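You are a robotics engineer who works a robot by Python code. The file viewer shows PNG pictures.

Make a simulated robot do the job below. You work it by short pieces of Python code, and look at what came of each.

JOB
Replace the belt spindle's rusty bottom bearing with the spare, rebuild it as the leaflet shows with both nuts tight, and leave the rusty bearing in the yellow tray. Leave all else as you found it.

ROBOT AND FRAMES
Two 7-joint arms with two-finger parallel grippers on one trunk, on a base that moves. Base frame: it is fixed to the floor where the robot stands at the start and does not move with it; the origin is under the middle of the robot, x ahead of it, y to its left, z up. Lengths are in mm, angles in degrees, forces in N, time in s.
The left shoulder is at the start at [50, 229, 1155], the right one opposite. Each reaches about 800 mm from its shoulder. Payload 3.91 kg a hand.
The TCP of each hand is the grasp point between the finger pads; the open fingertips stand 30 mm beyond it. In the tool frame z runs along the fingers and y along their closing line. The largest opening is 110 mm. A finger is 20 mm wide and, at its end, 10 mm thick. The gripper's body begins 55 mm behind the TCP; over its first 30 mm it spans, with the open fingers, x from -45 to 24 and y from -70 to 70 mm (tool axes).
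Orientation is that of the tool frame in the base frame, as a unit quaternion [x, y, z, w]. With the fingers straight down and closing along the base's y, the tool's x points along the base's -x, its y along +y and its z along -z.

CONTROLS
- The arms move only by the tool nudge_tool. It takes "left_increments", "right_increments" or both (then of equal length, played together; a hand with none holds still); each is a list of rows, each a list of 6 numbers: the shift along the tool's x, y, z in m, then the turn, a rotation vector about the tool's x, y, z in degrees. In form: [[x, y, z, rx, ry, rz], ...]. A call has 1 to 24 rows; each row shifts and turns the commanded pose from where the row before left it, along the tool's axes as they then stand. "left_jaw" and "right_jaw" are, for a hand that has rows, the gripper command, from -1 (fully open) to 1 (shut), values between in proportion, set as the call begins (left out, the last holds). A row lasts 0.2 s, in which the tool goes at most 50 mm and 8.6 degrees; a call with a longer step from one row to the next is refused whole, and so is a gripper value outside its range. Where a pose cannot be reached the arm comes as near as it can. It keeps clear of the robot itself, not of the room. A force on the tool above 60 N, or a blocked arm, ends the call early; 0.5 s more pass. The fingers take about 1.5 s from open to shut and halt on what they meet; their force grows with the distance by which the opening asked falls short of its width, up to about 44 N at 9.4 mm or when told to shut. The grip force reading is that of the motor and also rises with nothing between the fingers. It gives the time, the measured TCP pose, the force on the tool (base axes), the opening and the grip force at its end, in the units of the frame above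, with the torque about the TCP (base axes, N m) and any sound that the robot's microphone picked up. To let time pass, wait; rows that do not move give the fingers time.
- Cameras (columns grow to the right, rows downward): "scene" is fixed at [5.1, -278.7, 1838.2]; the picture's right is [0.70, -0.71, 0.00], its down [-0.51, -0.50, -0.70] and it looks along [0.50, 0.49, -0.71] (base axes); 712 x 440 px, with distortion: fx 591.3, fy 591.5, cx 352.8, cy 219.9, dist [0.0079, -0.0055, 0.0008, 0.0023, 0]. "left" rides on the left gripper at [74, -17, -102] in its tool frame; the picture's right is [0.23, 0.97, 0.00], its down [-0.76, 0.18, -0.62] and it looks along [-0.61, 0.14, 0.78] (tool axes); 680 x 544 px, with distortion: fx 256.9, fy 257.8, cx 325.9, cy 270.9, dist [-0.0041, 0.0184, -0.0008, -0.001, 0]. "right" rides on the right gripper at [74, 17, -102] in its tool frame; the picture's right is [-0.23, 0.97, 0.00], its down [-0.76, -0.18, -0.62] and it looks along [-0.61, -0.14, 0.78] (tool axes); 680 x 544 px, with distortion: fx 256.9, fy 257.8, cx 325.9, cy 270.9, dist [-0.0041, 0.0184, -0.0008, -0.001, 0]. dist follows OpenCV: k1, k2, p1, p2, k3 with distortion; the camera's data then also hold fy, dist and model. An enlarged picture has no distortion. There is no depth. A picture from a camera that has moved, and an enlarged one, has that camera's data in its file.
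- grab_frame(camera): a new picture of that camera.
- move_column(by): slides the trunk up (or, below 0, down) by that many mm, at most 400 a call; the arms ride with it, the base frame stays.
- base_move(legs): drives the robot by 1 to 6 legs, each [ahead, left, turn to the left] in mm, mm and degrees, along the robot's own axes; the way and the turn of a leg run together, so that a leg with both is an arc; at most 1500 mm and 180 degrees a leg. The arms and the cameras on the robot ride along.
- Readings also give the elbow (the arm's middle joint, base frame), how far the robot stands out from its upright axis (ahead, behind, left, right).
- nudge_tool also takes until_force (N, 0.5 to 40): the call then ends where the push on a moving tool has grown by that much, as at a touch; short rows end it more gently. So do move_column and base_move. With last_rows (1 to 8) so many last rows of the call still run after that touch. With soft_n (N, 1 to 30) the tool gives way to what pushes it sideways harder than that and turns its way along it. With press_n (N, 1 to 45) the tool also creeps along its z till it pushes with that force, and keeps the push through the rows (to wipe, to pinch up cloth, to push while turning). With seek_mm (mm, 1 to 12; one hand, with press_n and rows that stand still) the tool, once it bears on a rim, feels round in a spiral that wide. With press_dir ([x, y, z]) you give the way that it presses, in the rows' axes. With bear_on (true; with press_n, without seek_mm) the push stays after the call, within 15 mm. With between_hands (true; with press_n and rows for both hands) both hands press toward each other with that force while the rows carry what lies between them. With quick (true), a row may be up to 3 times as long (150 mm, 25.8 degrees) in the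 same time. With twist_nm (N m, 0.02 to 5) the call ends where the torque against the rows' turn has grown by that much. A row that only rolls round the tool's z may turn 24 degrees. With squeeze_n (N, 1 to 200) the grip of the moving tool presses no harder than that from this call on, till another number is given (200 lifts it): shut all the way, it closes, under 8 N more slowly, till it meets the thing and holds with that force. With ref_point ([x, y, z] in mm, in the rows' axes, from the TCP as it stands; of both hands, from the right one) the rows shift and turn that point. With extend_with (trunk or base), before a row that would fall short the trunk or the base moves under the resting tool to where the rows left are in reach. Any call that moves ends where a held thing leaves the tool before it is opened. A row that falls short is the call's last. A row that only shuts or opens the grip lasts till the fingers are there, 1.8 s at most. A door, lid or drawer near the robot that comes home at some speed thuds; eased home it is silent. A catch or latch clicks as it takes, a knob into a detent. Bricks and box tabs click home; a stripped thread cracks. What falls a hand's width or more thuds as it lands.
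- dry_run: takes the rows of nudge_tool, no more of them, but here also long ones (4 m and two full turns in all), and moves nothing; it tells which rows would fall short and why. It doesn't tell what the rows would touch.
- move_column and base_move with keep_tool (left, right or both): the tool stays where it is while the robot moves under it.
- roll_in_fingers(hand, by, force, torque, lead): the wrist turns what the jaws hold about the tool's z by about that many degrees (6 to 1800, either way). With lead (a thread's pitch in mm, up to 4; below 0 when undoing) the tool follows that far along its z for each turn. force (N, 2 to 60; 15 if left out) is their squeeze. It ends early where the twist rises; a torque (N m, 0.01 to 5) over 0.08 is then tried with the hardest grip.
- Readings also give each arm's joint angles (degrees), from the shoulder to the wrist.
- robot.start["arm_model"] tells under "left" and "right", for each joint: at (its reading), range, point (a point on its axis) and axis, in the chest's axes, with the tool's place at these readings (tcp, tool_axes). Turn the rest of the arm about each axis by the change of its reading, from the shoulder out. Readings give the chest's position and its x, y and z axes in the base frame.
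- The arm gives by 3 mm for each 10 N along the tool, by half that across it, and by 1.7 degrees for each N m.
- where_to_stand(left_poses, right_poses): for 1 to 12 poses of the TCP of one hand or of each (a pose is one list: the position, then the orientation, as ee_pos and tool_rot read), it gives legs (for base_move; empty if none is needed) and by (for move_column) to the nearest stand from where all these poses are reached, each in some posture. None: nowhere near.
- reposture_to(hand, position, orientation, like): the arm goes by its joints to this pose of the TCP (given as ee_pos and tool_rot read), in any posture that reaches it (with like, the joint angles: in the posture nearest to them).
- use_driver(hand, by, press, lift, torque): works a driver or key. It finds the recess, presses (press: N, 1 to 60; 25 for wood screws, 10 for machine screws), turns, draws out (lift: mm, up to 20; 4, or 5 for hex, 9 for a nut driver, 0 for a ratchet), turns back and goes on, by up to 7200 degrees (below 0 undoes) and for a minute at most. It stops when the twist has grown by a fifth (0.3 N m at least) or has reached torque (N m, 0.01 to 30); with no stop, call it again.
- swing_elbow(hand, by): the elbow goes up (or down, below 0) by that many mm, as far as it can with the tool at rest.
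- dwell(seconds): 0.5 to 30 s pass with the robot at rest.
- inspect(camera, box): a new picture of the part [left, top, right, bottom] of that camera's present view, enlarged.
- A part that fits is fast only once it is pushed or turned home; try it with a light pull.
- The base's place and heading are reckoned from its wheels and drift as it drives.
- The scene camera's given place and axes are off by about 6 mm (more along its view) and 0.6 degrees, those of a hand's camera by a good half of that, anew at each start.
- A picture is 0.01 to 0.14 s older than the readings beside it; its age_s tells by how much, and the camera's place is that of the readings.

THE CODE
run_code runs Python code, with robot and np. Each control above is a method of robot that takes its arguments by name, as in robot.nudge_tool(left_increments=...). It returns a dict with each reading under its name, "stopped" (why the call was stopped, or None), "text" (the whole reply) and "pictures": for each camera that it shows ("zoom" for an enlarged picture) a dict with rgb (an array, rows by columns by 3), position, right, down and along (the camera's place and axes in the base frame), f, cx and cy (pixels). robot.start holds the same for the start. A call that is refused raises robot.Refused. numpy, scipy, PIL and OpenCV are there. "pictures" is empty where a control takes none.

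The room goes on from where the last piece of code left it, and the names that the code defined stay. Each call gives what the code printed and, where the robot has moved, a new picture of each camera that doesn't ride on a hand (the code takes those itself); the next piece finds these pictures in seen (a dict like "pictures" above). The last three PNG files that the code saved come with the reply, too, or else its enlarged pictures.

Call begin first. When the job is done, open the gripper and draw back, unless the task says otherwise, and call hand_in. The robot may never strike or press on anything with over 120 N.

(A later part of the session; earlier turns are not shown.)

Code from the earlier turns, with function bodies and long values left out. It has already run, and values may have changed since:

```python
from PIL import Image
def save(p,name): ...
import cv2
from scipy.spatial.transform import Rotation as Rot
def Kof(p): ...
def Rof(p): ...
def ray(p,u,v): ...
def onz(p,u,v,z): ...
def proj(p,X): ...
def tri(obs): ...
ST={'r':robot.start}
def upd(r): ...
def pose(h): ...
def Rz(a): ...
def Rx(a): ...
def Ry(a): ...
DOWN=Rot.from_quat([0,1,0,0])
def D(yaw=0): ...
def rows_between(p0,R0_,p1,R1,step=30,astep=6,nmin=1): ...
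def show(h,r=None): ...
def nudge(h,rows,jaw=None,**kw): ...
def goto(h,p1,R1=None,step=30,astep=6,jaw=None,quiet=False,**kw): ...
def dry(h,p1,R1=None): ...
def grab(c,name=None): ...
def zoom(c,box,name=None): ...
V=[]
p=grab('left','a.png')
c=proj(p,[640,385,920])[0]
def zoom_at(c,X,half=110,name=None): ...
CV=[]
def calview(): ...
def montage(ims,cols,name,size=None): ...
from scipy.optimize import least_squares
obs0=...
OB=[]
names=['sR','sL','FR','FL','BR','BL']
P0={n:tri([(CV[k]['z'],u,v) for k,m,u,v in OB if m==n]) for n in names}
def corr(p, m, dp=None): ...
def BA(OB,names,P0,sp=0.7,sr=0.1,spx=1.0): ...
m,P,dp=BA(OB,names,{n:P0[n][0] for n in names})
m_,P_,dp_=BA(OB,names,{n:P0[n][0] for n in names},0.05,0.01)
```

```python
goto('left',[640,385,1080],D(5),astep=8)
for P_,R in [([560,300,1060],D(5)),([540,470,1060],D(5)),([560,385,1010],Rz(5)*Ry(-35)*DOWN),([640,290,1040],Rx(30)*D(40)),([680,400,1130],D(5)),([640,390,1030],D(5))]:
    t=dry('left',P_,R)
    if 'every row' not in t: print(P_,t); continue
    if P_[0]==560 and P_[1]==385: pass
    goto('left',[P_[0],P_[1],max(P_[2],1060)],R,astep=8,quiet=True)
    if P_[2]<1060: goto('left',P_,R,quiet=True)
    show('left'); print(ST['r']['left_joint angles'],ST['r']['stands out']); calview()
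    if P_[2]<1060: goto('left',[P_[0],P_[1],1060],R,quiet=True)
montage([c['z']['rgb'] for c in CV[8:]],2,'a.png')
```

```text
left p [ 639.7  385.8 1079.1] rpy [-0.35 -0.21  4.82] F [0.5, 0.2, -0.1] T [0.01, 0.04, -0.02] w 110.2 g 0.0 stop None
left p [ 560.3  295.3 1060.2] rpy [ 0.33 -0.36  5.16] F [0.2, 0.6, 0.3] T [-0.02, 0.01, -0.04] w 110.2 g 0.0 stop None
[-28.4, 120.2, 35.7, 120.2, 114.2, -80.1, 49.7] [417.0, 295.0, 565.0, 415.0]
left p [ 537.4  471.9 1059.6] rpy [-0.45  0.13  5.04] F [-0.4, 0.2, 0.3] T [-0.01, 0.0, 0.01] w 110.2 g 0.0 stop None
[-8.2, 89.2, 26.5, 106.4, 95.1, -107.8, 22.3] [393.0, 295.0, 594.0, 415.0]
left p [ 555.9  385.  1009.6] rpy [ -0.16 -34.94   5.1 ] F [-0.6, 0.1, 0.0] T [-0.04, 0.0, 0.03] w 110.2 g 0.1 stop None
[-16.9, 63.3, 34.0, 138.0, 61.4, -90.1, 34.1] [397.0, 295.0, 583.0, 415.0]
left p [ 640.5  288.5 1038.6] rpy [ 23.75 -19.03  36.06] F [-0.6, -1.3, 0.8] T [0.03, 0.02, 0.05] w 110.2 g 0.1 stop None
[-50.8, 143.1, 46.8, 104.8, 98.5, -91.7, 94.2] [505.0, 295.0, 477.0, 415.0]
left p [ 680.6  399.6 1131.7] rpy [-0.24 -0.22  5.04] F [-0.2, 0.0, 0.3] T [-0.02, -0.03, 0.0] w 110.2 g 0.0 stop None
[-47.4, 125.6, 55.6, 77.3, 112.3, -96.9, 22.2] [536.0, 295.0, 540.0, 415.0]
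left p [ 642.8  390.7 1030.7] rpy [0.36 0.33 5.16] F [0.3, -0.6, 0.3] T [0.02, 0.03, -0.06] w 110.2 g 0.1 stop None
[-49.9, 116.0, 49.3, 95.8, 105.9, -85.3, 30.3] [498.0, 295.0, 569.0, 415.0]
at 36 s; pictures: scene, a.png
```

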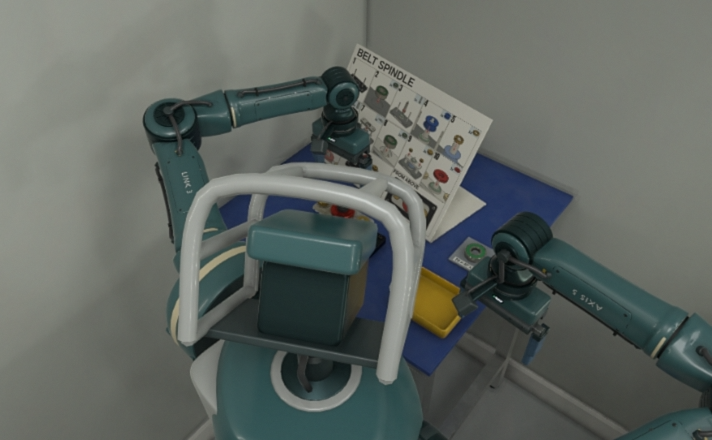

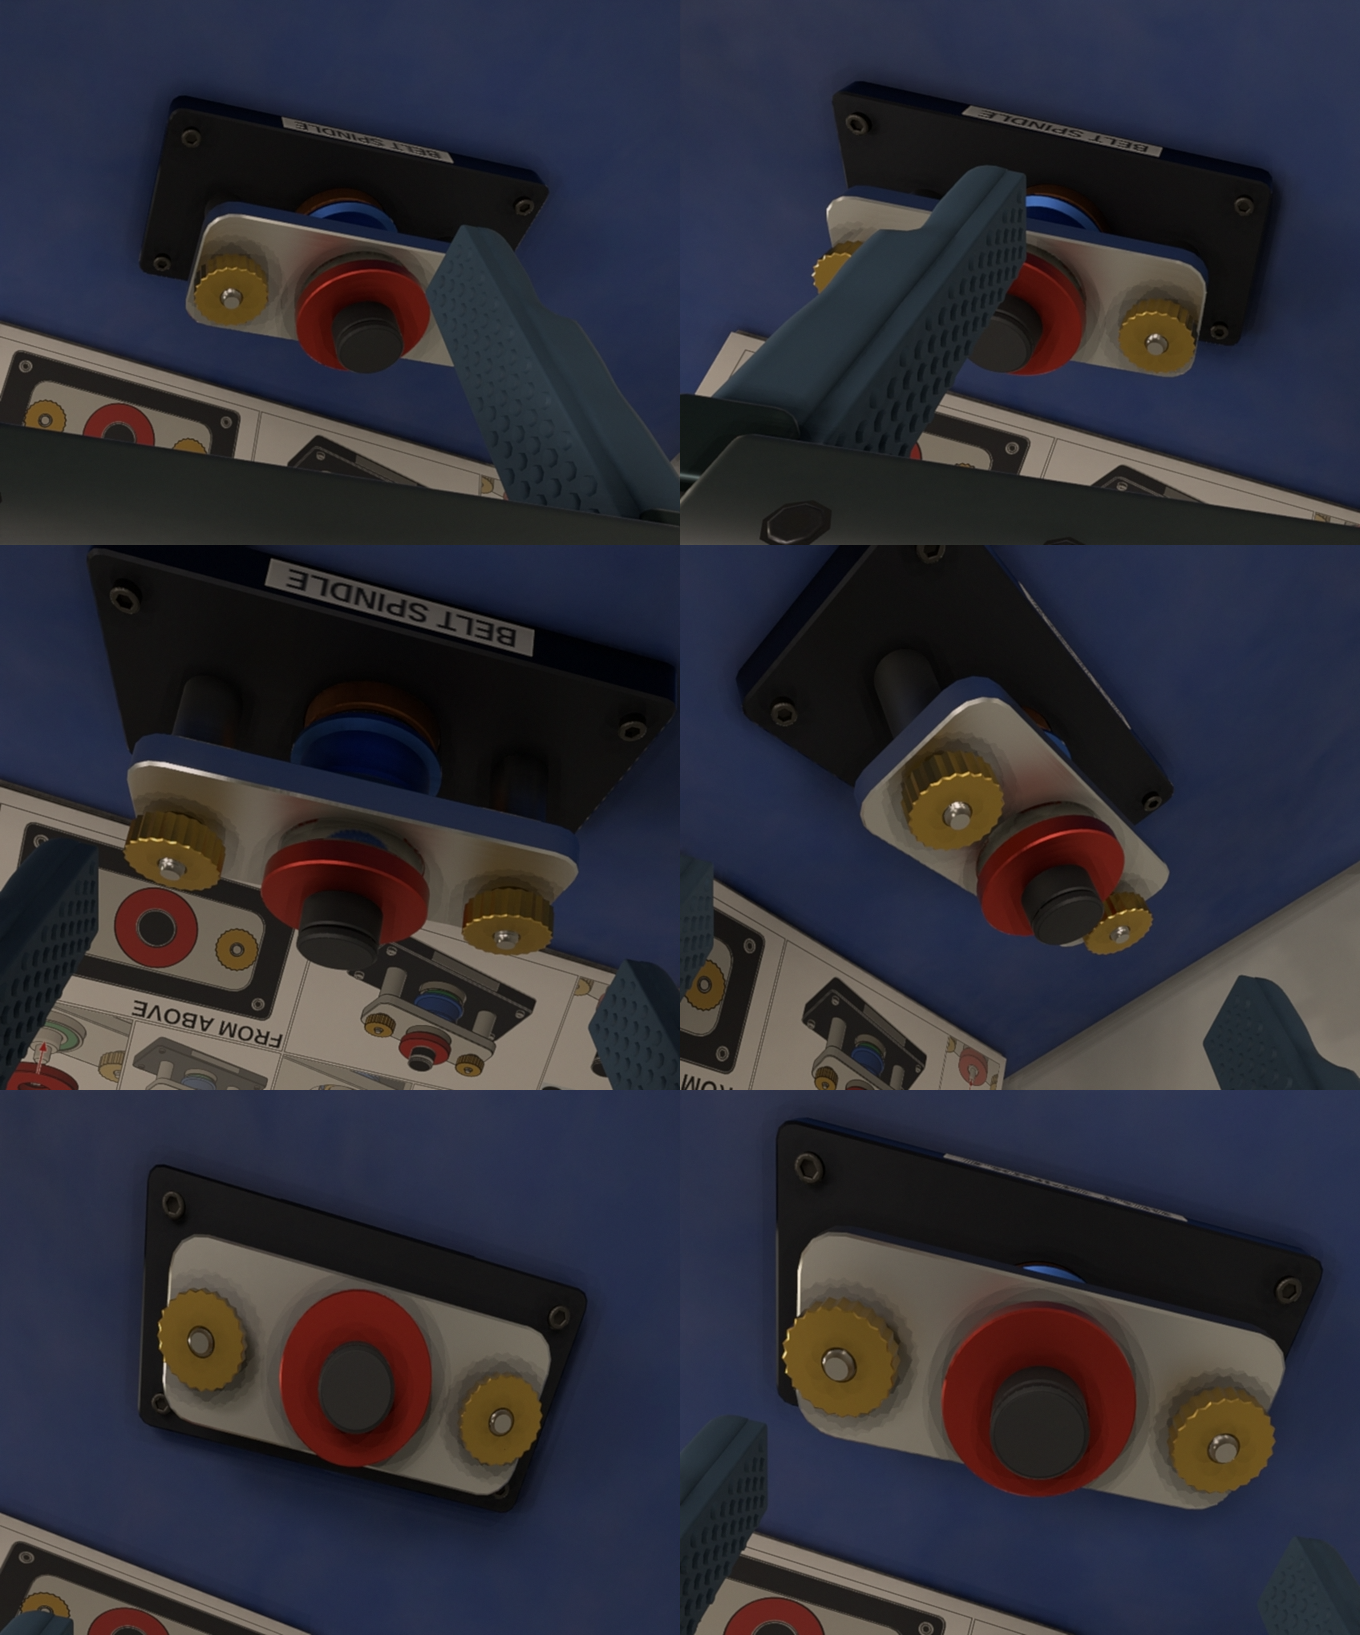

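```python
obs1=[dict(sR=(231,299),FR=(191,137),FL=(524,207),BR=(161,264)),
dict(sL=(1155,346),FR=(856,124),FL=(1243,206),BL=(1218,331)),
dict(sR=(171,872),sL=(507,941),FR=(124,599),FL=(631,731)),
dict(sR=(959,819),sL=(1121,936),BR=(784,714),FL=(1151,802)),
dict(sR=(200,1342),sL=(502,1422),FR=(172,1205),FL=(560,1316),BR=(160,1403)),
dict(sR=(836,1367),sL=(1224,1451),FR=(808,1167),FL=(1289,1291))]
for k,o in enumerate(obs1):
    for n,(u,v) in o.items(): OB.append([k+8,n,u-k%2*680,v-k//2*545])
m,P,dp=BA(OB,names,P,0.8,0.2); print(P); print(dp)
print(np.linalg.norm(P['sR']-P['sL']),np.linalg.norm(P['FR']-P['FL']),np.linalg.norm(P['FR']-P['BR']))
print(np.mean([P[n] for n in names[2:]],0),(P['sR']+P['sL'])/2, np.degrees(np.arctan2(*( (P['sL']-P['sR'])[:2]*[-1,1]))))
for c in CV[8:]:
    pp,RR=c['pose']; print(RR.inv().apply(c['z']['position']-pp), RR.inv().apply(c['z']['along']))
```

```text
mount [ 0.24 -1.21 -1.22  0.13 -0.09  0.08] sd [0.61 1.13 1.55 0.13 0.17 0.19] rms px 0.47526318464584827 sdP [0.42 0.46 1.36]
{'sR': array([645.05, 335.77, 944.46]), 'sL': array([634.85, 445.78, 944.08]), 'FR': array([613.33, 308.44, 879.61]), 'FL': array([598.67, 466.67, 879.7 ]), 'BR': array([681.27, 314.79, 879.98]), 'BL': array([666.86, 473.22, 879.51])}
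[[-0.11  0.08  0.06 -0.05  0.01  0.05]
 [ 0.11  0.49 -0.24  0.04  0.01 -0.05]
 [-0.06 -0.47  0.21 -0.16 -0.02  0.08]
 [-0.   -0.02  0.29  0.01  0.05  0.03]
 [-0.33 -0.52  0.38 -0.02  0.05 -0.1 ]
 [-0.    0.52  0.19 -0.01  0.03  0.02]
 [-0.12 -0.67  0.57 -0.17  0.02  0.05]
 [ 0.24  0.31  0.3   0.09 -0.01 -0.03]
 [-0.1   0.13  0.13  0.03  0.09  0.08]
 [ 0.09  0.25  0.43  0.12 -0.12  0.  ]
 [ 0.34 -0.09 -0.69 -0.    0.11  0.05]
 [ 0.34 -0.07 -0.32  0.06 -0.01 -0.1 ]
 [-0.43 -0.26 -0.77 -0.04  0.07 -0.14]
 [ 0.02  0.33 -0.52 -0.03 -0.04  0.04]]
110.47568426340037 158.91220534003824 68.24068309117983
[640.03 390.78 879.7 ] [639.95 390.78 944.27] 5.295123737052812
[  73.76  -17.1  -101.36] [-0.61  0.14  0.78]
[  74.41  -17.65 -101.79] [-0.61  0.14  0.78]
[  72.    -18.   -102.47] [-0.61  0.14  0.78]
[  73.94  -16.5  -102.39] [-0.61  0.14  0.78]
[  72.15  -17.12 -103.41] [-0.61  0.15  0.78]
[  75.07  -18.14 -101.59] [-0.61  0.14  0.78]
at 36 s; pictures: none, as the robot has not moved
```

```python
ML=m.copy(); C=np.array([640.0,390.8]); YAW=5.3; SR=P['sR'][:2].copy(); SL=P['sL'][:2].copy()
def L(p): return corr(p,ML)
def ortho(p,cx,cy,z,half,scale,hy=None):
    hy=hy or half
    xs=cx+half-(np.arange(int(2*half*scale))+.5)/scale; ys=cy+hy-(np.arange(int(2*hy*scale))+.5)/scale
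    X,Y=np.meshgrid(xs,ys,indexing='ij'); Pts=np.stack([X.ravel(),Y.ravel(),np.full(X.size,float(z))],1)
    K,d=Kof(p); c=(Pts-p['position'])@Rof(p).T; zc=np.maximum(c[:,2],1e-3); a=c[:,0]/zc; b=c[:,1]/zc; r2=a*a+b*b
    k=1+d[0]*r2+d[1]*r2*r2; a2=a*k+2*d[2]*a*b+d[3]*(r2+2*a*a); b2=b*k+d[2]*(r2+2*b*b)+2*d[3]*a*b
    u=(K[0,0]*a2+K[0,2]).reshape(X.shape).astype(np.float32); v=(K[1,1]*b2+K[1,2]).reshape(X.shape).astype(np.float32)
    return cv2.remap(p['rgb'],u,v,cv2.INTER_CUBIC)
def grid(im,cx,cy,half,scale,stepmm,hy=None):
    hy=hy or half; im=im.copy(); ov=im.copy()
    for x in np.arange(np.ceil((cx-half)/stepmm)*stepmm,cx+half,stepmm):
        v=int(round((cx+half-x)*scale-.5)); cv2.line(ov,(0,v),(im.shape[1],v),(255,255,255),1); cv2.putText(im,'%d'%x,(2,v-2),0,0.4,(255,255,0),1); cv2.putText(ov,'%d'%x,(2,v-2),0,0.4,(255,255,0),1)
    for y in np.arange(np.ceil((cy-hy)/stepmm)*stepmm,cy+hy,stepmm):
        u=int(round((cy+hy-y)*scale-.5)); cv2.line(ov,(u,0),(u,im.shape[0]),(255,255,255),1); cv2.putText(im,'%d'%y,(u+2,12),0,0.4,(255,255,0),1); cv2.putText(ov,'%d'%y,(u+2,12),0,0.4,(255,255,0),1)
    return cv2.addWeighted(im,.75,ov,.25,0)
def bright(im,g=0.7): return (255*(im/255.)**g).astype(np.uint8)
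goto('left',[720,300,1130],D(5))
rr=robot.grab_frame(camera='left'); print(rr.keys()); p=L(rr['pictures']['left'])
Image.fromarray(grid(bright(ortho(p,680,350,863,250,1.6,370)),680,350,250,1.6,50,370)).save('a.png')
save(p,'b.png'); PT=p
```

```text
left p [ 720.6  301.9 1129.8] rpy [0.   0.   5.04] F [0.0, -0.3, -0.2] T [-0.03, -0.02, 0.01] w 110.2 g 0.1 stop None
dict_keys(['stopped', 'text', 'taken', 'pictures'])
at 38 s; pictures: scene, a.png, b.png
```

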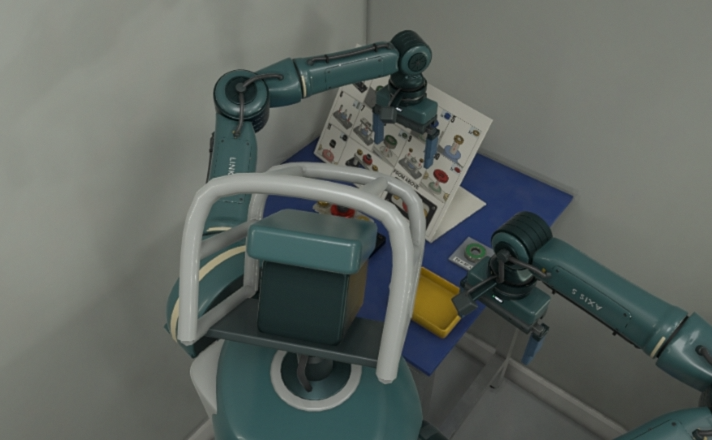

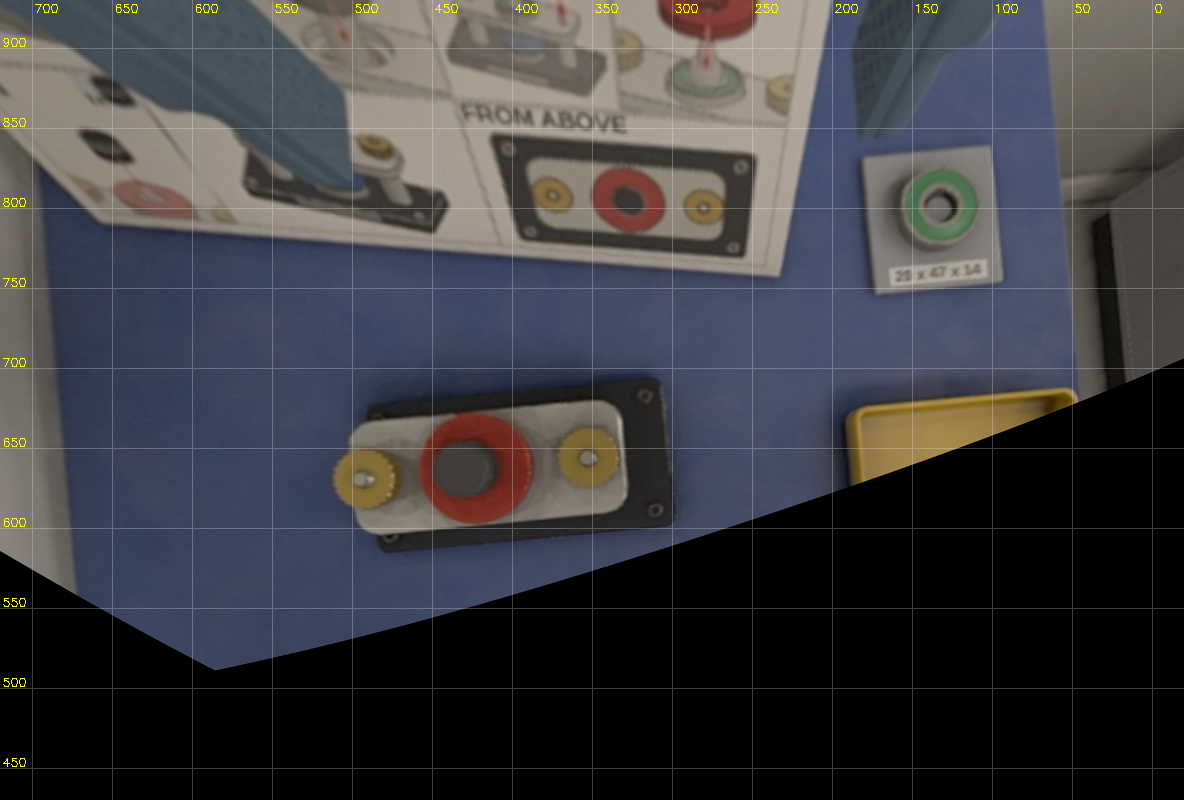

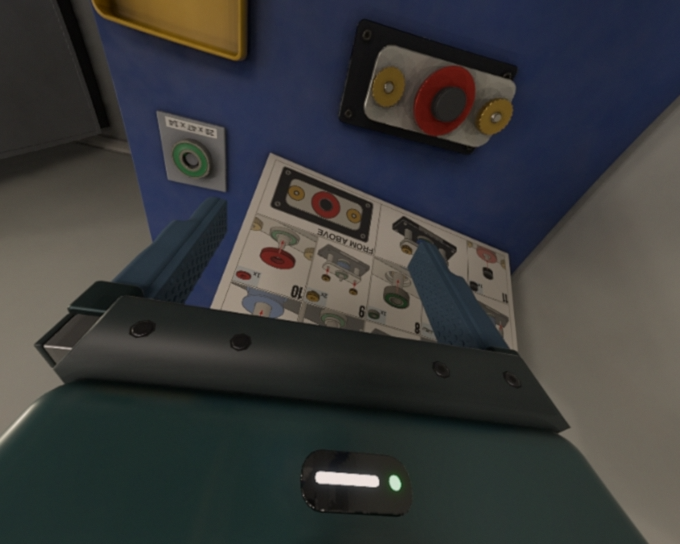

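```python
p=L(CV[8]['full'])
Image.fromarray(grid(bright(ortho(p,620,350,863,200,1.6,370)),620,350,200,1.6,50,370)).save('a.png')
def circ(c,z,r,n=90):
    a=np.linspace(0,2*np.pi,n); return np.stack([c[0]+r*np.cos(a),c[1]+r*np.sin(a),np.full(n,float(z))],1)
def overlay(p,circles,name=None,g=0.7,up=1,flip=False):
    im=np.ascontiguousarray(bright(p['rgb'],g))
    if up!=1: im=cv2.resize(im,None,fx=up,fy=up,interpolation=cv2.INTER_CUBIC)
    cols=[(0,255,0),(0,255,255),(255,0,255),(255,255,0),(255,255,255),(255,128,0)]
    for i,(c,z,r) in enumerate(circles):
        uv=(proj(p,circ(c,z,r,48))+.5)*up-.5
        for u,v in uv: cv2.circle(im,(int(u*16),int(v*16)),16,cols[i%6],-1,cv2.LINE_AA,4)
    if flip: im=im[::-1,::-1]
    if name: Image.fromarray(im).save(name)
    return im
def fitcirc(p,pts,c=None,z=None,r=None,init=(640,391,940,20)):
    # fit horizontal circle to pixel points; obs may be list of (p,pts)
    obs=p if pts is None else [(p,pts)]
    def un(x): return (np.array(c) if c is not None else x[:2]),(z if z is not None else x[2]),(r if r is not None else x[3])
    def res(x):
        cc,zz,rr=un(x); return np.array([np.linalg.norm(onz(q,u,v,zz)[:2]-cc)-rr for q,ps in obs for u,v in ps]+list(1e-4*(x-init)))
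    s=least_squares(res,np.array(init,float)); cc,zz,rr=un(s.x); return cc,round(float(zz),2),round(float(rr),2),round(float(np.sqrt(np.mean(s.fun[:-4]**2))),2)
q=L(CV[10]['z']); Image.fromarray(cv2.resize(bright(q['rgb']),None,fx=2,fy=2,interpolation=cv2.INTER_CUBIC)).save('b.png')
```

```text
at 38 s; pictures: a.png, b.png
```

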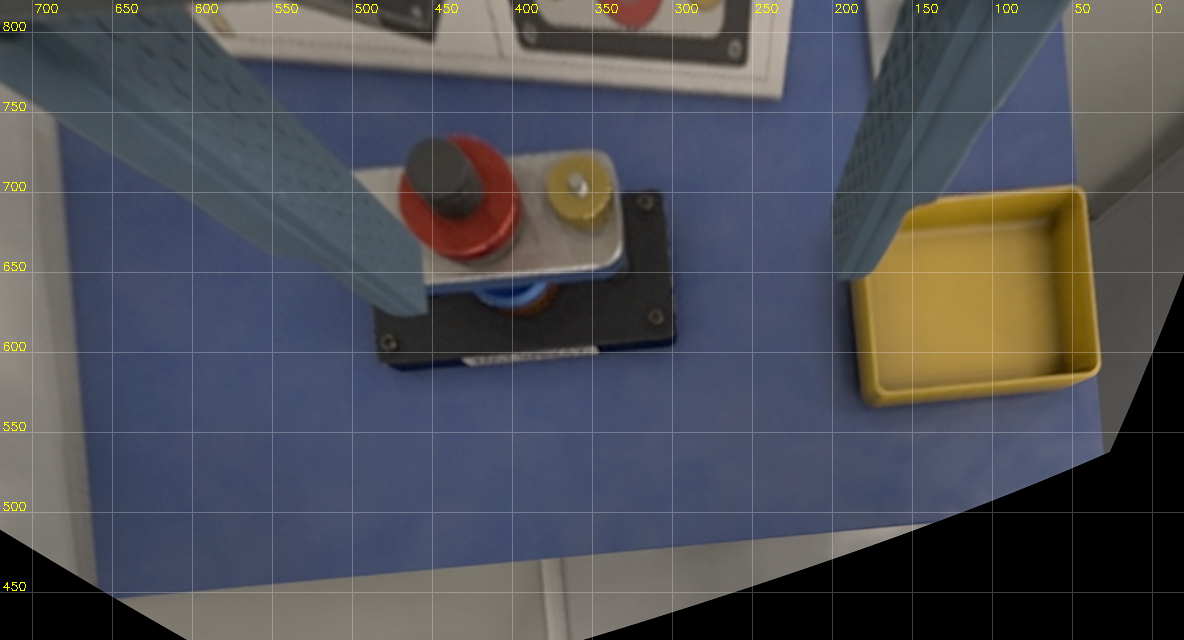

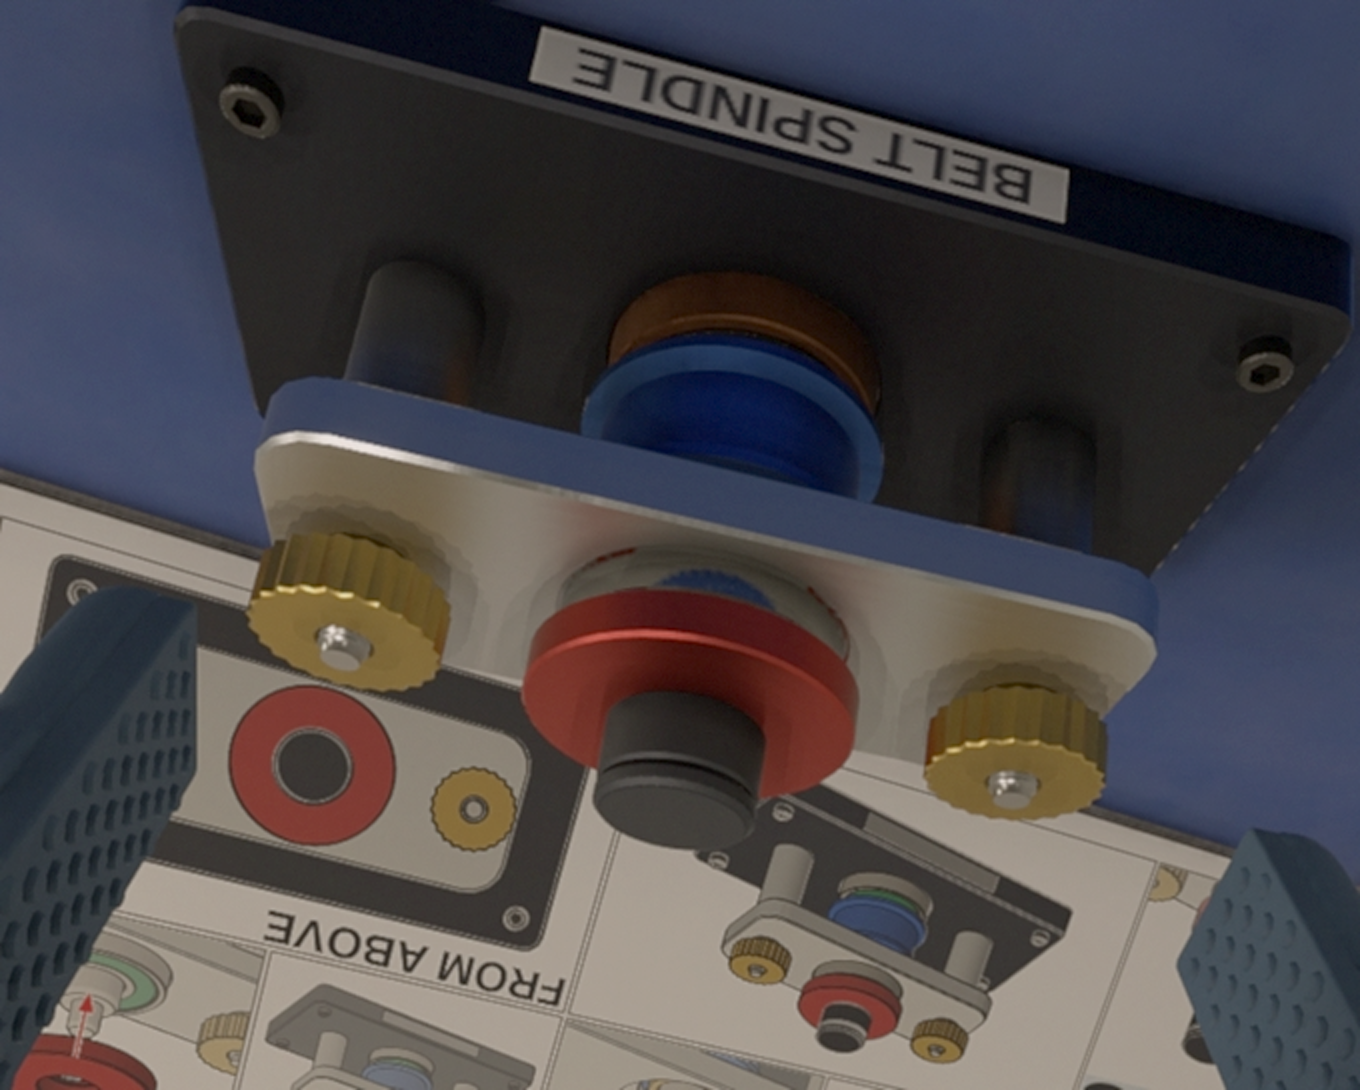

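```python
def Hor(h,pitch=0,roll=0):
    z=np.array([np.cos(np.radians(h)),np.sin(np.radians(h)),0]); x=np.array([0,0,1.]); y=np.cross(z,x)
    R=Rot.from_matrix(np.stack([x,y,z],1))
    return R*Ry(-pitch)*Rz(roll)   # pitch>0: fingers down
print(Hor(70,10).apply([0,0,1]))
print(dry('right',[530,-60,1080],D(160)))
print(dry('right',[530,-60,1080],D(-110)))
for Pq,h in [([520,150,960],68),([500,180,960],60),([480,200,960],55)]:
    print(robot.where_to_stand(right_poses=[Pq+list(Hor(h,10).as_quat())])['text'])
    print(dry('right',Pq,Hor(h,10)))
print(ST['r']['right_joint angles'])
```

```text
[ 0.34  0.93 -0.17]
right hand would fall short: row 8, 9, 10, 11, 12, 13, 14 (row 8: joint 6, 7 at its end (1 is at the shoulder); short by 1.0 mm and 4.0 degrees; another posture of the arm reaches the last pose; with extend_with the robot looks for a place from which the rows are in reach)
every row is in reach
legs: []
by: 0.0
every row is in reach
legs: []
by: 0.0
every row is in reach
legs: []
by: 0.0
every row is in reach
[112.4, 28.6, -90.6, 116.8, -68.0, 90.0, -91.6]
at 38 s; pictures: scene
```

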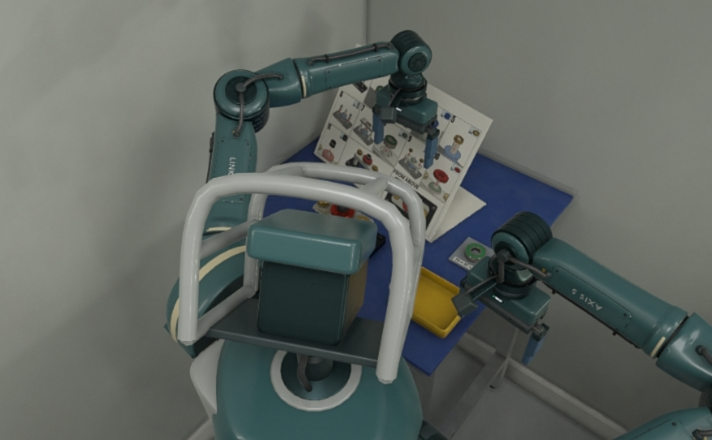

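```python
goto('left',[640,391,1100],D(5))
print(dry('right',[520,40,1060],Hor(62,8)))
goto('right',[520,40,1060],Hor(62,8),astep=7)
print(ST['r']['right_joint angles'],ST['r']['right_elbow'],ST['r']['stands out'])
grab('right','a.png')
```

```text
left p [ 640.   391.  1100.1] rpy [-0.12 -0.22  4.47] F [-0.1, 0.2, -0.6] T [0.04, 0.03, 0.01] w 110.2 g 0.1 stop None
every row is in reach
right p [ 519.7   39.3 1061. ] rpy [  -0.7    82.   -118.37] F [0.2, 0.3, 0.3] T [0.02, -0.03, 0.01] w 110.1 g 0.0 stop None
[45.2, 38.3, -66.0, 143.4, -164.2, 42.1, 43.6] [425.2, -407.3, 981.2] [495.0, 295.0, 564.0, 475.0]
at 44 s; pictures: scene, a.png
```

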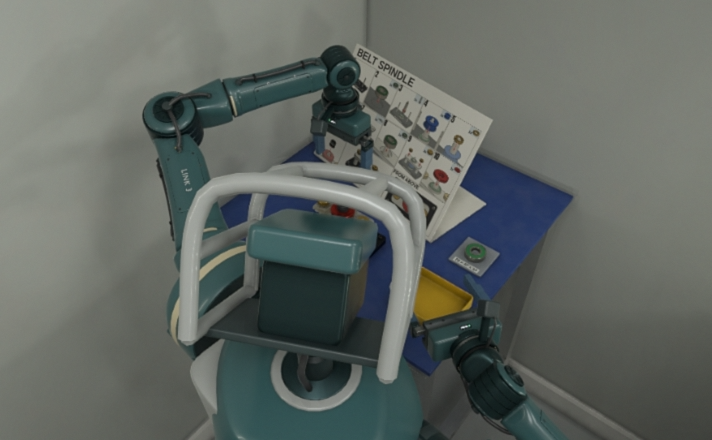

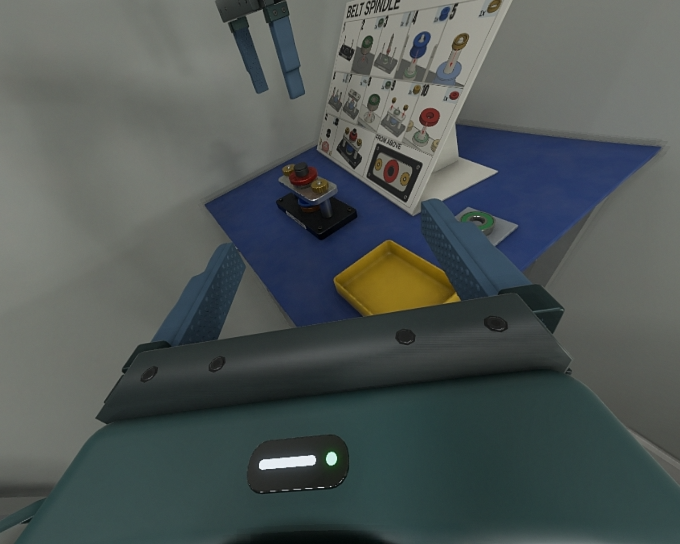

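```python
print(dry('right',[490,185,950],Hor(55,8)))
goto('right',[505,120,1000],Hor(58,8))
print(ST['r']['right_joint angles'],ST['r']['right_elbow'],ST['r']['stands out'])
goto('right',[490,185,950],Hor(55,8),step=20)
print(ST['r']['right_joint angles'],ST['r']['right_elbow'],ST['r']['stands out'])
grab('right','a.png')
ZR=zoom_at('right',[640,391,925],80,'b.png')
```

```text
right hand would fall short: row 2, 3, 4 (row 2: the arm would meet the robot's body; short by 20.0 mm and 1.0 degrees; another posture of the arm reaches the last pose; with extend_with the robot looks for a place from which the rows are in reach)
right p [ 510.6   95.4 1018. ] rpy [  -1.4    81.91 -122.39] F [0.7, -0.9, -0.2] T [0.0, -0.01, 0.02] w 110.1 g 0.0 stop None
[5.1, 6.4, -47.6, 136.3, -163.9, 52.6, -3.3] [280.6, -250.9, 847.6] [496.0, 295.0, 564.0, 323.0]
right p [ 510.1   96.  1016.8] rpy [  -0.86   81.87 -121.92] F [0.5, 0.6, -0.6] T [0.02, -0.03, 0.01] w 110.1 g 0.0 stop None
[5.1, 6.3, -47.8, 136.1, -164.1, 52.5, -3.2] [281.1, -250.5, 849.8] [495.0, 295.0, 564.0, 322.0]
at 45 s; pictures: scene, a.png, b.png
```

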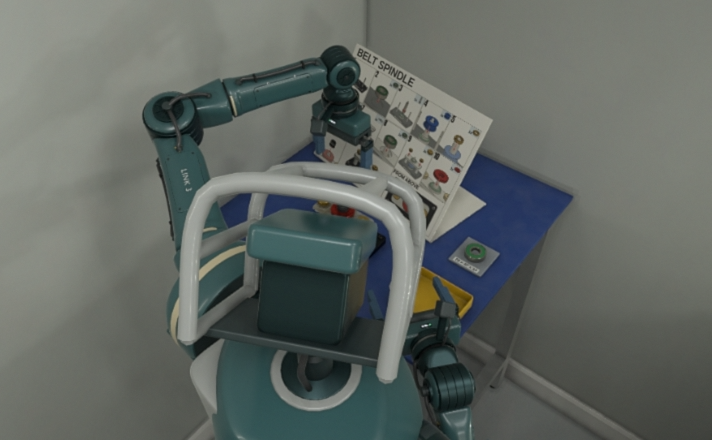

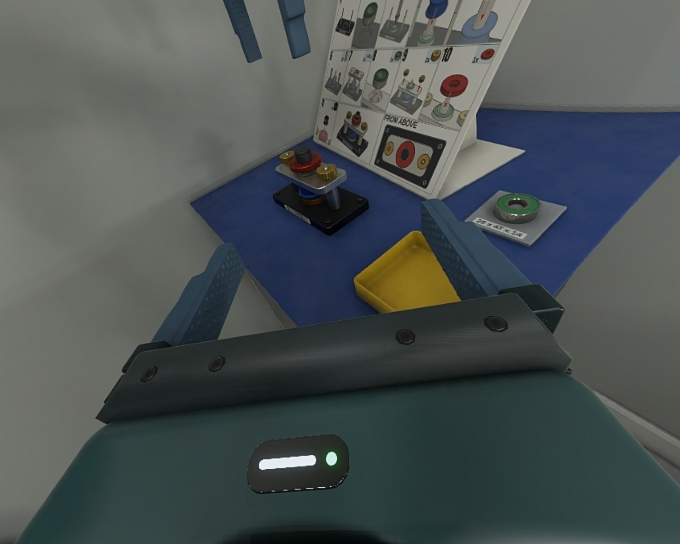

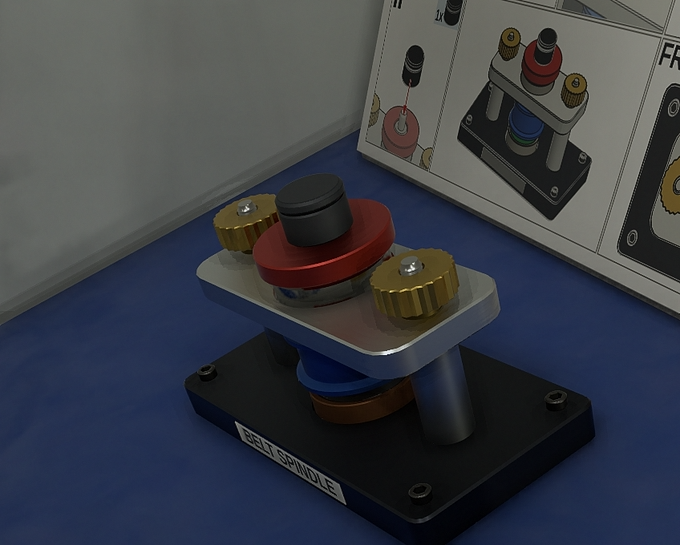

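```python
ZR=zoom_at('right',[640,391,915],62)
ob=dict(FL=(207,372),FR=(420,491),BR=(556,398),sL=(247,207),sR=(409,263))
Z1=zoom_at('right',[640,391,925],80)
def res(x):
    q=corr(Z1,x); return np.concatenate([proj(q,P[n])[0]-uv for n,uv in ob.items()]+[x[:3]/3,x[3:]/.4])
s=least_squares(res,np.zeros(6)); MR=s.x; print(MR,s.fun)
def Rc(p): return corr(p,MR)
ZR=Rc(ZR)
Image.fromarray(cv2.resize(bright(ZR['rgb']),None,fx=2,fy=2,interpolation=cv2.INTER_CUBIC)).save('a.png')
q=L(CV[10]['z']); h=lambda pts:[((u+.5)/2-.5,(v+.5)/2-.5) for u,v in pts]
print('cap top',fitcirc(q,h([(597,795),(620,828),(680,848),(735,838),(755,812),(690,777),(630,774)]),c=C))
print('red top',fitcirc(q,h([(526,690),(560,650),(650,632),(740,647),(820,690),(853,735),(820,782),(560,745)]),c=C))
print('nutR top',fitcirc(q,h([(250,615),(290,587),(370,598),(425,635),(440,668),(400,690),(320,680),(270,648)]),c=SR))
print('nutL top',fitcirc(q,h([(926,770),(970,742),(1040,745),(1095,768),(1098,800),(1040,819),(965,808)]),c=SL))
```

```text
[ 0.65  0.84 -2.5   0.45 -0.01  0.28] [ 0.12 -0.75 -0.42  0.71  0.34 -0.27 -0.35  0.26  0.32 -0.05  0.22  0.28 -0.83  1.14 -0.02  0.69]
cap top (array([640. , 390.8]), 960.7, 13.2, 0.67)
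red top (array([640. , 390.8]), 945.06, 26.5, 0.33)
nutR top (array([645.05, 335.77]), 943.28, 14.93, 0.44)
nutL top (array([634.85, 445.78]), 943.25, 14.47, 0.55)
at 45 s; pictures: a.png
```

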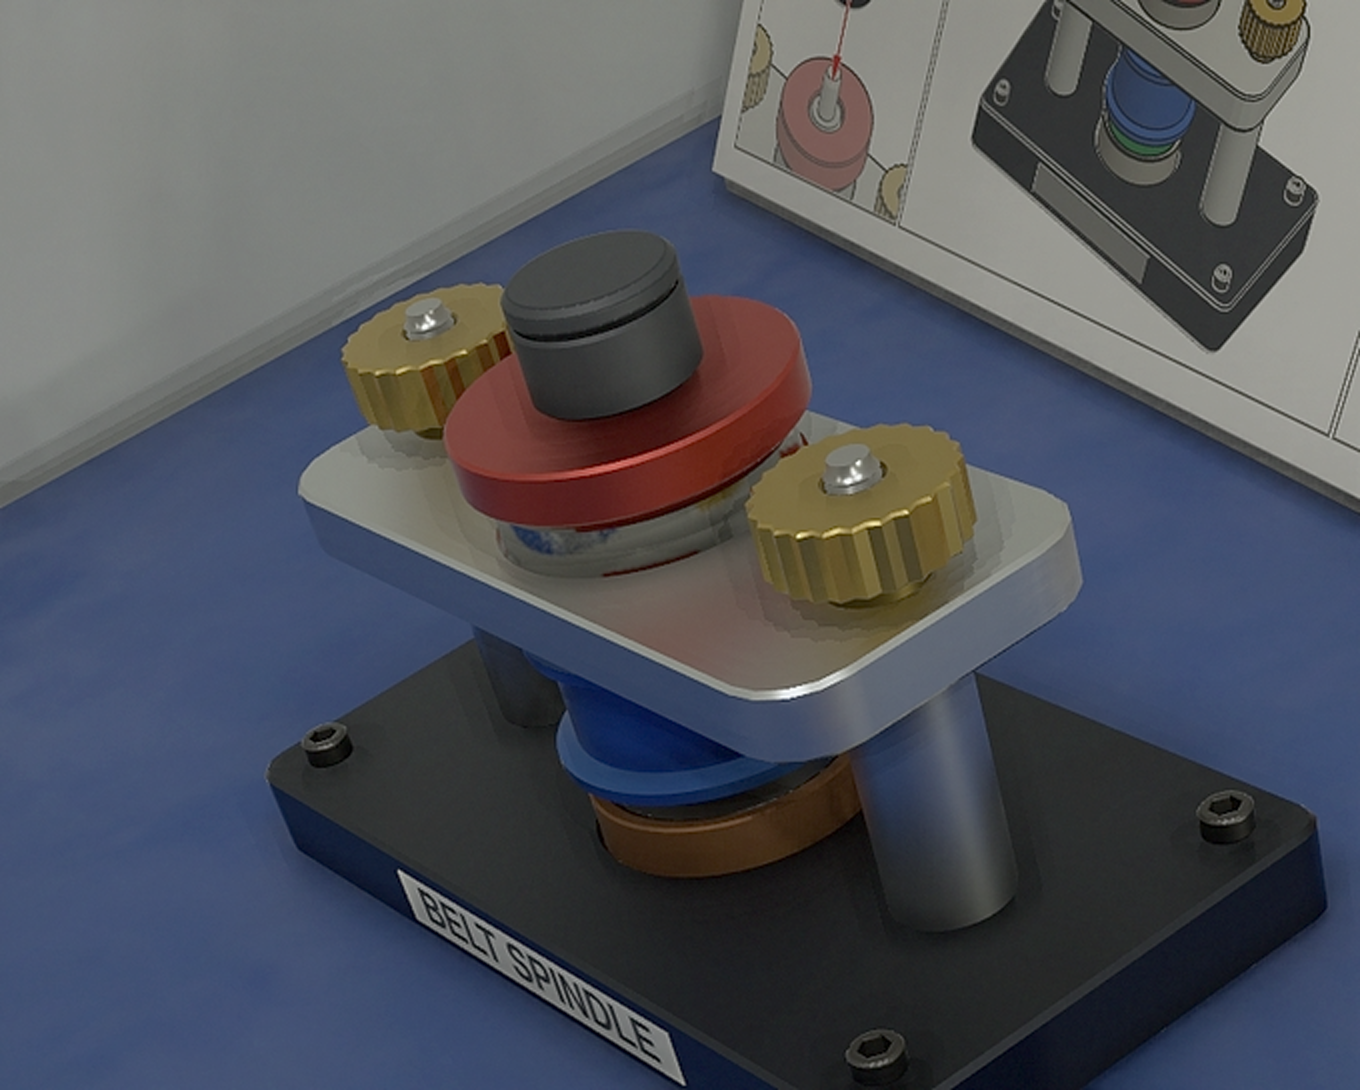

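```python
q=ZR
print('cap top',fitcirc(q,h([(505,297),(540,255),(600,235),(655,235),(672,255),(625,295),(550,312)]),c=C))
print('cap bot',fitcirc(q,h([(530,400),(570,417),(620,412),(670,392),(702,360)]),c=C,r=13))
print('red top',fitcirc(q,h([(446,440),(480,472),(560,477),(660,455),(750,410),(797,350),(770,306),(710,297),(470,388)]),c=C))
print('red bot',fitcirc(q,h([(465,497),(510,521),(580,526),(660,510),(740,475),(808,400)]),c=C,r=26.5))
print('brg at plate',fitcirc(q,h([(500,548),(540,572),(600,576),(680,560),(740,535)]),c=C,r=23.8))
print('nutR top',fitcirc(q,h([(748,505),(790,535),(870,528),(940,495),(962,455),(920,427),(840,433),(775,468)]),c=SR))
print('nutR bot',fitcirc(q,h([(765,570),(800,597),(860,597),(920,577),(970,530)]),c=SR,r=14.8))
print('nutL top',fitcirc(q,h([(344,358),(380,373),(440,368),(500,340),(480,286),(400,299),(360,325)]),c=SL))
print('rusty top',fitcirc(q,h([(594,797),(630,820),(700,824),(780,802),(840,768)]),c=C,r=23.5))
print('rusty at base',fitcirc(q,h([(606,850),(650,872),(710,876),(790,855),(855,815)]),c=C,r=23.8))
print('sleeve bot',fitcirc(q,h([(892,910),(920,928),(965,929),(1005,910),(1016,888)]),c=SR))
u_=np.array([np.cos(np.radians(YAW)),np.sin(np.radians(YAW)),0]); v_=np.array([-u_[1],u_[0],0])
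q2=L(CV[10]['z'])
print('label',tri([(q,*h([(398,870)])[0]),(q2,*h([(1067,222)])[0])]),tri([(q,*h([(668,1027)])[0]),(q2,*h([(529,81)])[0])]),tri([(q,*h([(685,1083)])[0]),(q2,*h([(541,28)])[0])]))
def onplane(p,u,v,X,n):
    o,w=ray(p,u,v); return o+w*((X-o)@n)/(w@n)
C3=np.array([*C,0])
for nm,uv,d in [('base bottom',(500,985),-43),('base top',(500,912),-43),('plate top',(520,600),-30),('plate bot',(520,650),-30)]:
    print(nm,onplane(q,*h([uv])[0],C3+d*u_,u_))
for uv in [(770,693),(1070,510),(300,490)]: 
    X=onz(q,*h([uv])[0],927)-C3; print(X@u_,X@v_)
```

```text
cap top (array([640. , 390.8]), 960.57, 12.64, 0.5)
cap bot (array([640. , 390.8]), 938.93, 13.0, 6.8)
red top (array([640. , 390.8]), 944.06, 27.09, 0.31)
red bot (array([640. , 390.8]), 936.41, 26.5, 0.39)
brg at plate (array([640. , 390.8]), 927.26, 23.8, 0.35)
nutR top (array([645.05, 335.77]), 941.9, 14.84, 0.41)
nutR bot (array([645.05, 335.77]), 933.06, 14.8, 0.28)
nutL top (array([634.85, 445.78]), 942.48, 15.82, 1.12)
rusty top (array([640. , 390.8]), 885.31, 23.5, 0.34)
rusty at base (array([640. , 390.8]), 876.32, 23.8, 0.24)
sleeve bot (array([645.05, 335.77]), 1106.66, 369.39, 0.0)
label (array([591.35, 427.28, 873.36]), [0.2, 0.2]) (array([598.83, 346.36, 874.38]), [0.2, 0.2]) (array([598.57, 346.29, 864.32]), [0.0, 0.0])
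base bottom [595.16 408.67 856.  ]
base top [596.23 397.12 874.86]
plate top [610.83 380.52 927.39]
plate bot [610.3  386.23 917.82]
-26.277148032660744 -64.50415985320087
26.66374426990631 -65.23226709277476
-27.80024581861377 63.51417671881708
at 45 s; pictures: none, as the robot has not moved
```

```python
Y=YAW+90
def dwell(s=0.5): return upd(robot.dwell(seconds=s))
def camtcp(h='left'):
    p=grab(h); R=Rof(p); 
    return p
goto('left',[535,390,1040],D(Y),astep=8)
for i in range(3):
    dwell(); show('left'); p=grab('left'); pp,RR=pose('left'); print(RR.inv().apply(p['position']-pp))
for d in ([0,0,-20],[0,0,-20],[5,0,0],[-5,0,0],[0,1,0],[0,-1,0]):
    pp,RR=pose('left'); nudge('left',[list(RR.inv().apply(d)/1000)+[0,0,0]]); show('left'); dwell(); show('left')
print(ST['r']['text'])
grab('right','a.png')
```

```text
left p [ 536.   388.1 1041. ] rpy [ 0.01  0.16 95.84] F [0.2, 0.0, 0.2] T [0.0, 0.0, 0.02] w 110.2 g 0.1 stop None
left p [ 536.   388.2 1041. ] rpy [ 0.17  0.15 95.68] F [0.1, 0.1, -0.1] T [0.02, 0.01, -0.01] w 110.2 g 0.1 stop None
[  73.55  -16.13 -100.55]
left p [ 536.   388.2 1041. ] rpy [ 0.17  0.15 95.68] F [-0.6, 0.3, -0.2] T [0.0, 0.03, -0.02] w 110.2 g 0.1 stop None
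[  73.55  -16.13 -100.45]
left p [ 536.   388.2 1041. ] rpy [ 0.17  0.15 95.68] F [-1.3, -0.2, -0.1] T [0.04, 0.01, 0.01] w 110.2 g 0.0 stop None
[  73.55  -16.13 -100.55]
left p [ 536.7  389.9 1019.6] rpy [ 0.17  0.15 95.68] F [-0.5, 0.3, -0.1] T [0.02, -0.01, -0.02] w 110.2 g 0.0 stop None
left p [ 536.6  389.7 1020.1] rpy [ 0.17  0.15 95.68] F [-0.3, -0.6, -0.4] T [-0.02, 0.0, 0.01] w 110.2 g 0.1 stop None
left p [ 536.8  388.9 1000.5] rpy [ 0.17  0.15 95.68] F [0.3, 0.8, -0.1] T [-0.01, 0.0, -0.02] w 110.2 g 0.0 stop None
left p [ 536.9  389.  1000.3] rpy [ 0.17  0.15 95.68] F [0.0, -0.1, -0.4] T [0.03, 0.0, 0.05] w 110.2 g 0.1 stop None
left p [541.3 390.2 999.8] rpy [ 0.17  0.15 95.68] F [0.1, -0.5, 0.2] T [0.0, 0.01, 0.01] w 110.2 g 0.1 stop None
left p [ 541.2  390.3 1000.1] rpy [ 0.17  0.15 95.68] F [-0.7, -0.2, -0.1] T [-0.01, -0.02, 0.03] w 110.2 g 0.0 stop None
left p [ 535.9  387.8 1001. ] rpy [ 0.01  0.16 95.68] F [-0.3, 0.7, -0.6] T [-0.03, 0.0, -0.01] w 110.2 g 0.1 stop None
left p [ 536.   387.8 1000.9] rpy [ 0.17  0.15 95.68] F [0.8, 0.5, -0.8] T [0.02, -0.01, 0.0] w 110.2 g 0.1 stop None
left p [ 536.4  389.5 1000.5] rpy [ 0.17  0.15 95.68] F [-0.8, 0.5, -0.6] T [0.0, 0.02, 0.01] w 110.2 g 0.1 stop None
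left p [ 536.4  389.4 1000.6] rpy [ 0.17  0.15 95.68] F [-0.1, -0.5, 0.1] T [0.0, 0.0, 0.0] w 110.2 g 0.1 stop None
left p [536.6 389.3 998.9] rpy [ 0.17  0.15 95.68] F [-0.4, 0.0, 0.9] T [-0.02, 0.01, -0.02] w 110.2 g 0.0 stop None
left p [536.6 389.4 998.9] rpy [ 0.17  0.15 95.68] F [0.8, -0.3, 0.7] T [-0.01, -0.01, 0.01] w 110.2 g 0.0 stop None
t: 55.9
left_ee_pos: [536.6, 389.4, 998.9]
left_tool_rot: [0.741, -0.671, 0.0, 0.002]
left_ft_force: [0.8, -0.3, 0.7]
left_mean force: [0.1, 0.04, -0.23]
left_ft_torque: [-0.01, -0.01, 0.01]
left_gripper_width: 110.2
left_grip_force: 0.0
left_joint angles: [-33.8, 94.3, 38.6, 120.1, 95.6, -92.1, 128.5]
left_elbow: [272.4, 538.7, 1176.4]
right_ee_pos: [510.0, 95.7, 1017.0]
right_tool_rot: [0.658, 0.371, 0.57, -0.324]
right_ft_force: [0.5, -0.5, 0.3]
right_mean force: [0.22, -0.01, -0.1]
right_ft_torque: [0.02, 0.01, -0.01]
right_gripper_width: 110.1
right_grip_force: 0.1
right_joint angles: [4.8, 6.0, -47.4, 136.2, -163.9, 52.8, -3.8]
right_elbow: [277.1, -248.9, 850.6]
trunk travel left (down, up): [-376.0, 127.0]
robot x, y, heading: [187.4, 0.4, -0.1]
stands out: [417.0, 295.0, 601.0, 320.0]
chest position: [189.9, -2.1, 1154.3]
chest axes: [[1.0, -0.0026, 0.0], [0.0026, 1.0, 0.0], [0.0, 0.0, 1.0]]
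at 56 s; pictures: scene, a.png
```

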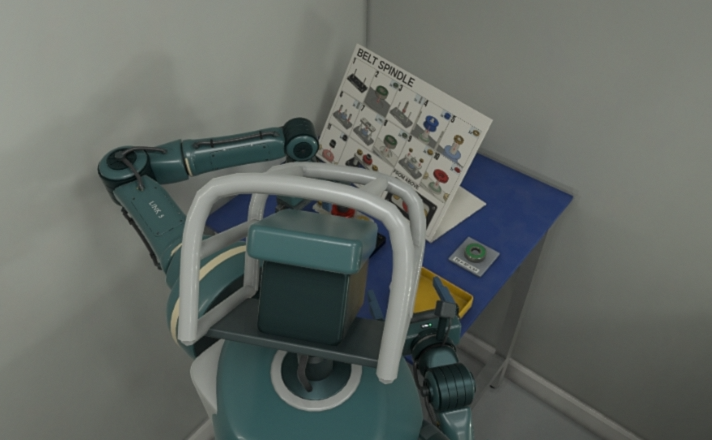

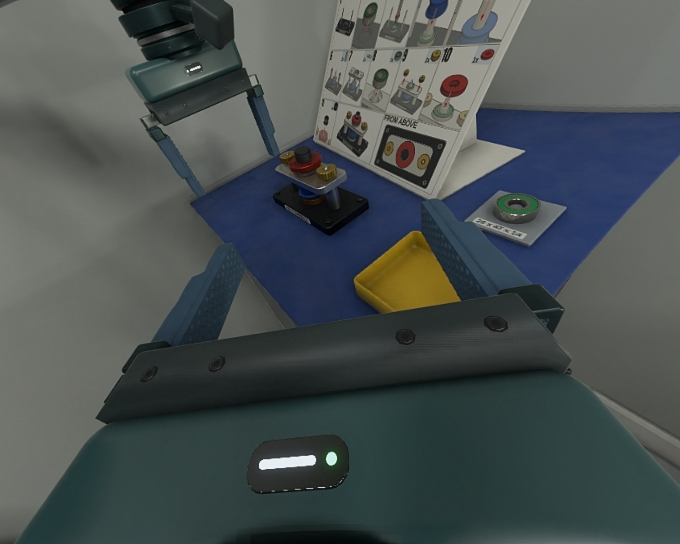

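```python
log=[]
acc=np.zeros(3)
for d in ([0,0,10],[3,0,0],[-3,0,0],[0,3,0],[0,-3,0],[0,0,-10],[0,0,10],[1,0,0],[-1,0,0],[0,0,10],[0,0,-10],[0,0,-10]):
    pp,RR=pose('left'); nudge('left',[list(D(Y).inv().apply(d)/1000)+[0,0,0]]); dwell(); acc+=d
    p=grab('left'); pp,RR=pose('left'); log.append((p,pp,RR))
    print(d,pp-acc,p['position']-acc,(np.array(p['along'])*57.3))
```

```text
[0, 0, 10] [ 535.2  389.3 1000.3] [ 559.9  317.6 1103.1] [-11.4   33.75 -44.88]
[3, 0, 0] [535.7 389.2 999.2] [ 559.8  316.6 1102.1] [-11.52  33.66 -44.91]
[-3, 0, 0] [535.9 388.6 999.9] [ 559.3  316.5 1102.7] [-11.53  33.57 -44.98]
[0, 3, 0] [ 535.6  387.9 1000.9] [ 560.   316.3 1102.9] [-11.51  33.65 -44.93]
[0, -3, 0] [536.  389.5 999.3] [ 560.7  316.2 1101.7] [-11.48  33.68 -44.92]
[0, 0, -10] [ 536.   388.9 1000.4] [ 561.1  317.1 1101.7] [-11.44  33.64 -44.96]
[0, 0, 10] [535.6 388.8 999.7] [ 560.3  316.7 1102.3] [-11.39  33.65 -44.96]
[1, 0, 0] [ 535.4  389.5 1000.5] [ 559.5  316.8 1102.7] [-11.46  33.74 -44.87]
[-1, 0, 0] [ 534.8  388.6 1000.9] [ 560.5  315.3 1102.1] [-11.36  33.64 -44.97]
[0, 0, 10] [535.1 388.6 998.5] [ 560.6  317.6 1101.4] [-11.47  33.7  -44.89]
[0, 0, -10] [ 535.9  388.3 1000.1] [ 560.4  317.1 1102.6] [-11.48  33.62 -44.95]
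[0, 0, -10] [ 536.4  388.  1000. ] [ 559.2  316.9 1101.5] [-11.4   33.68 -44.93]
at 69 s; pictures: scene
```

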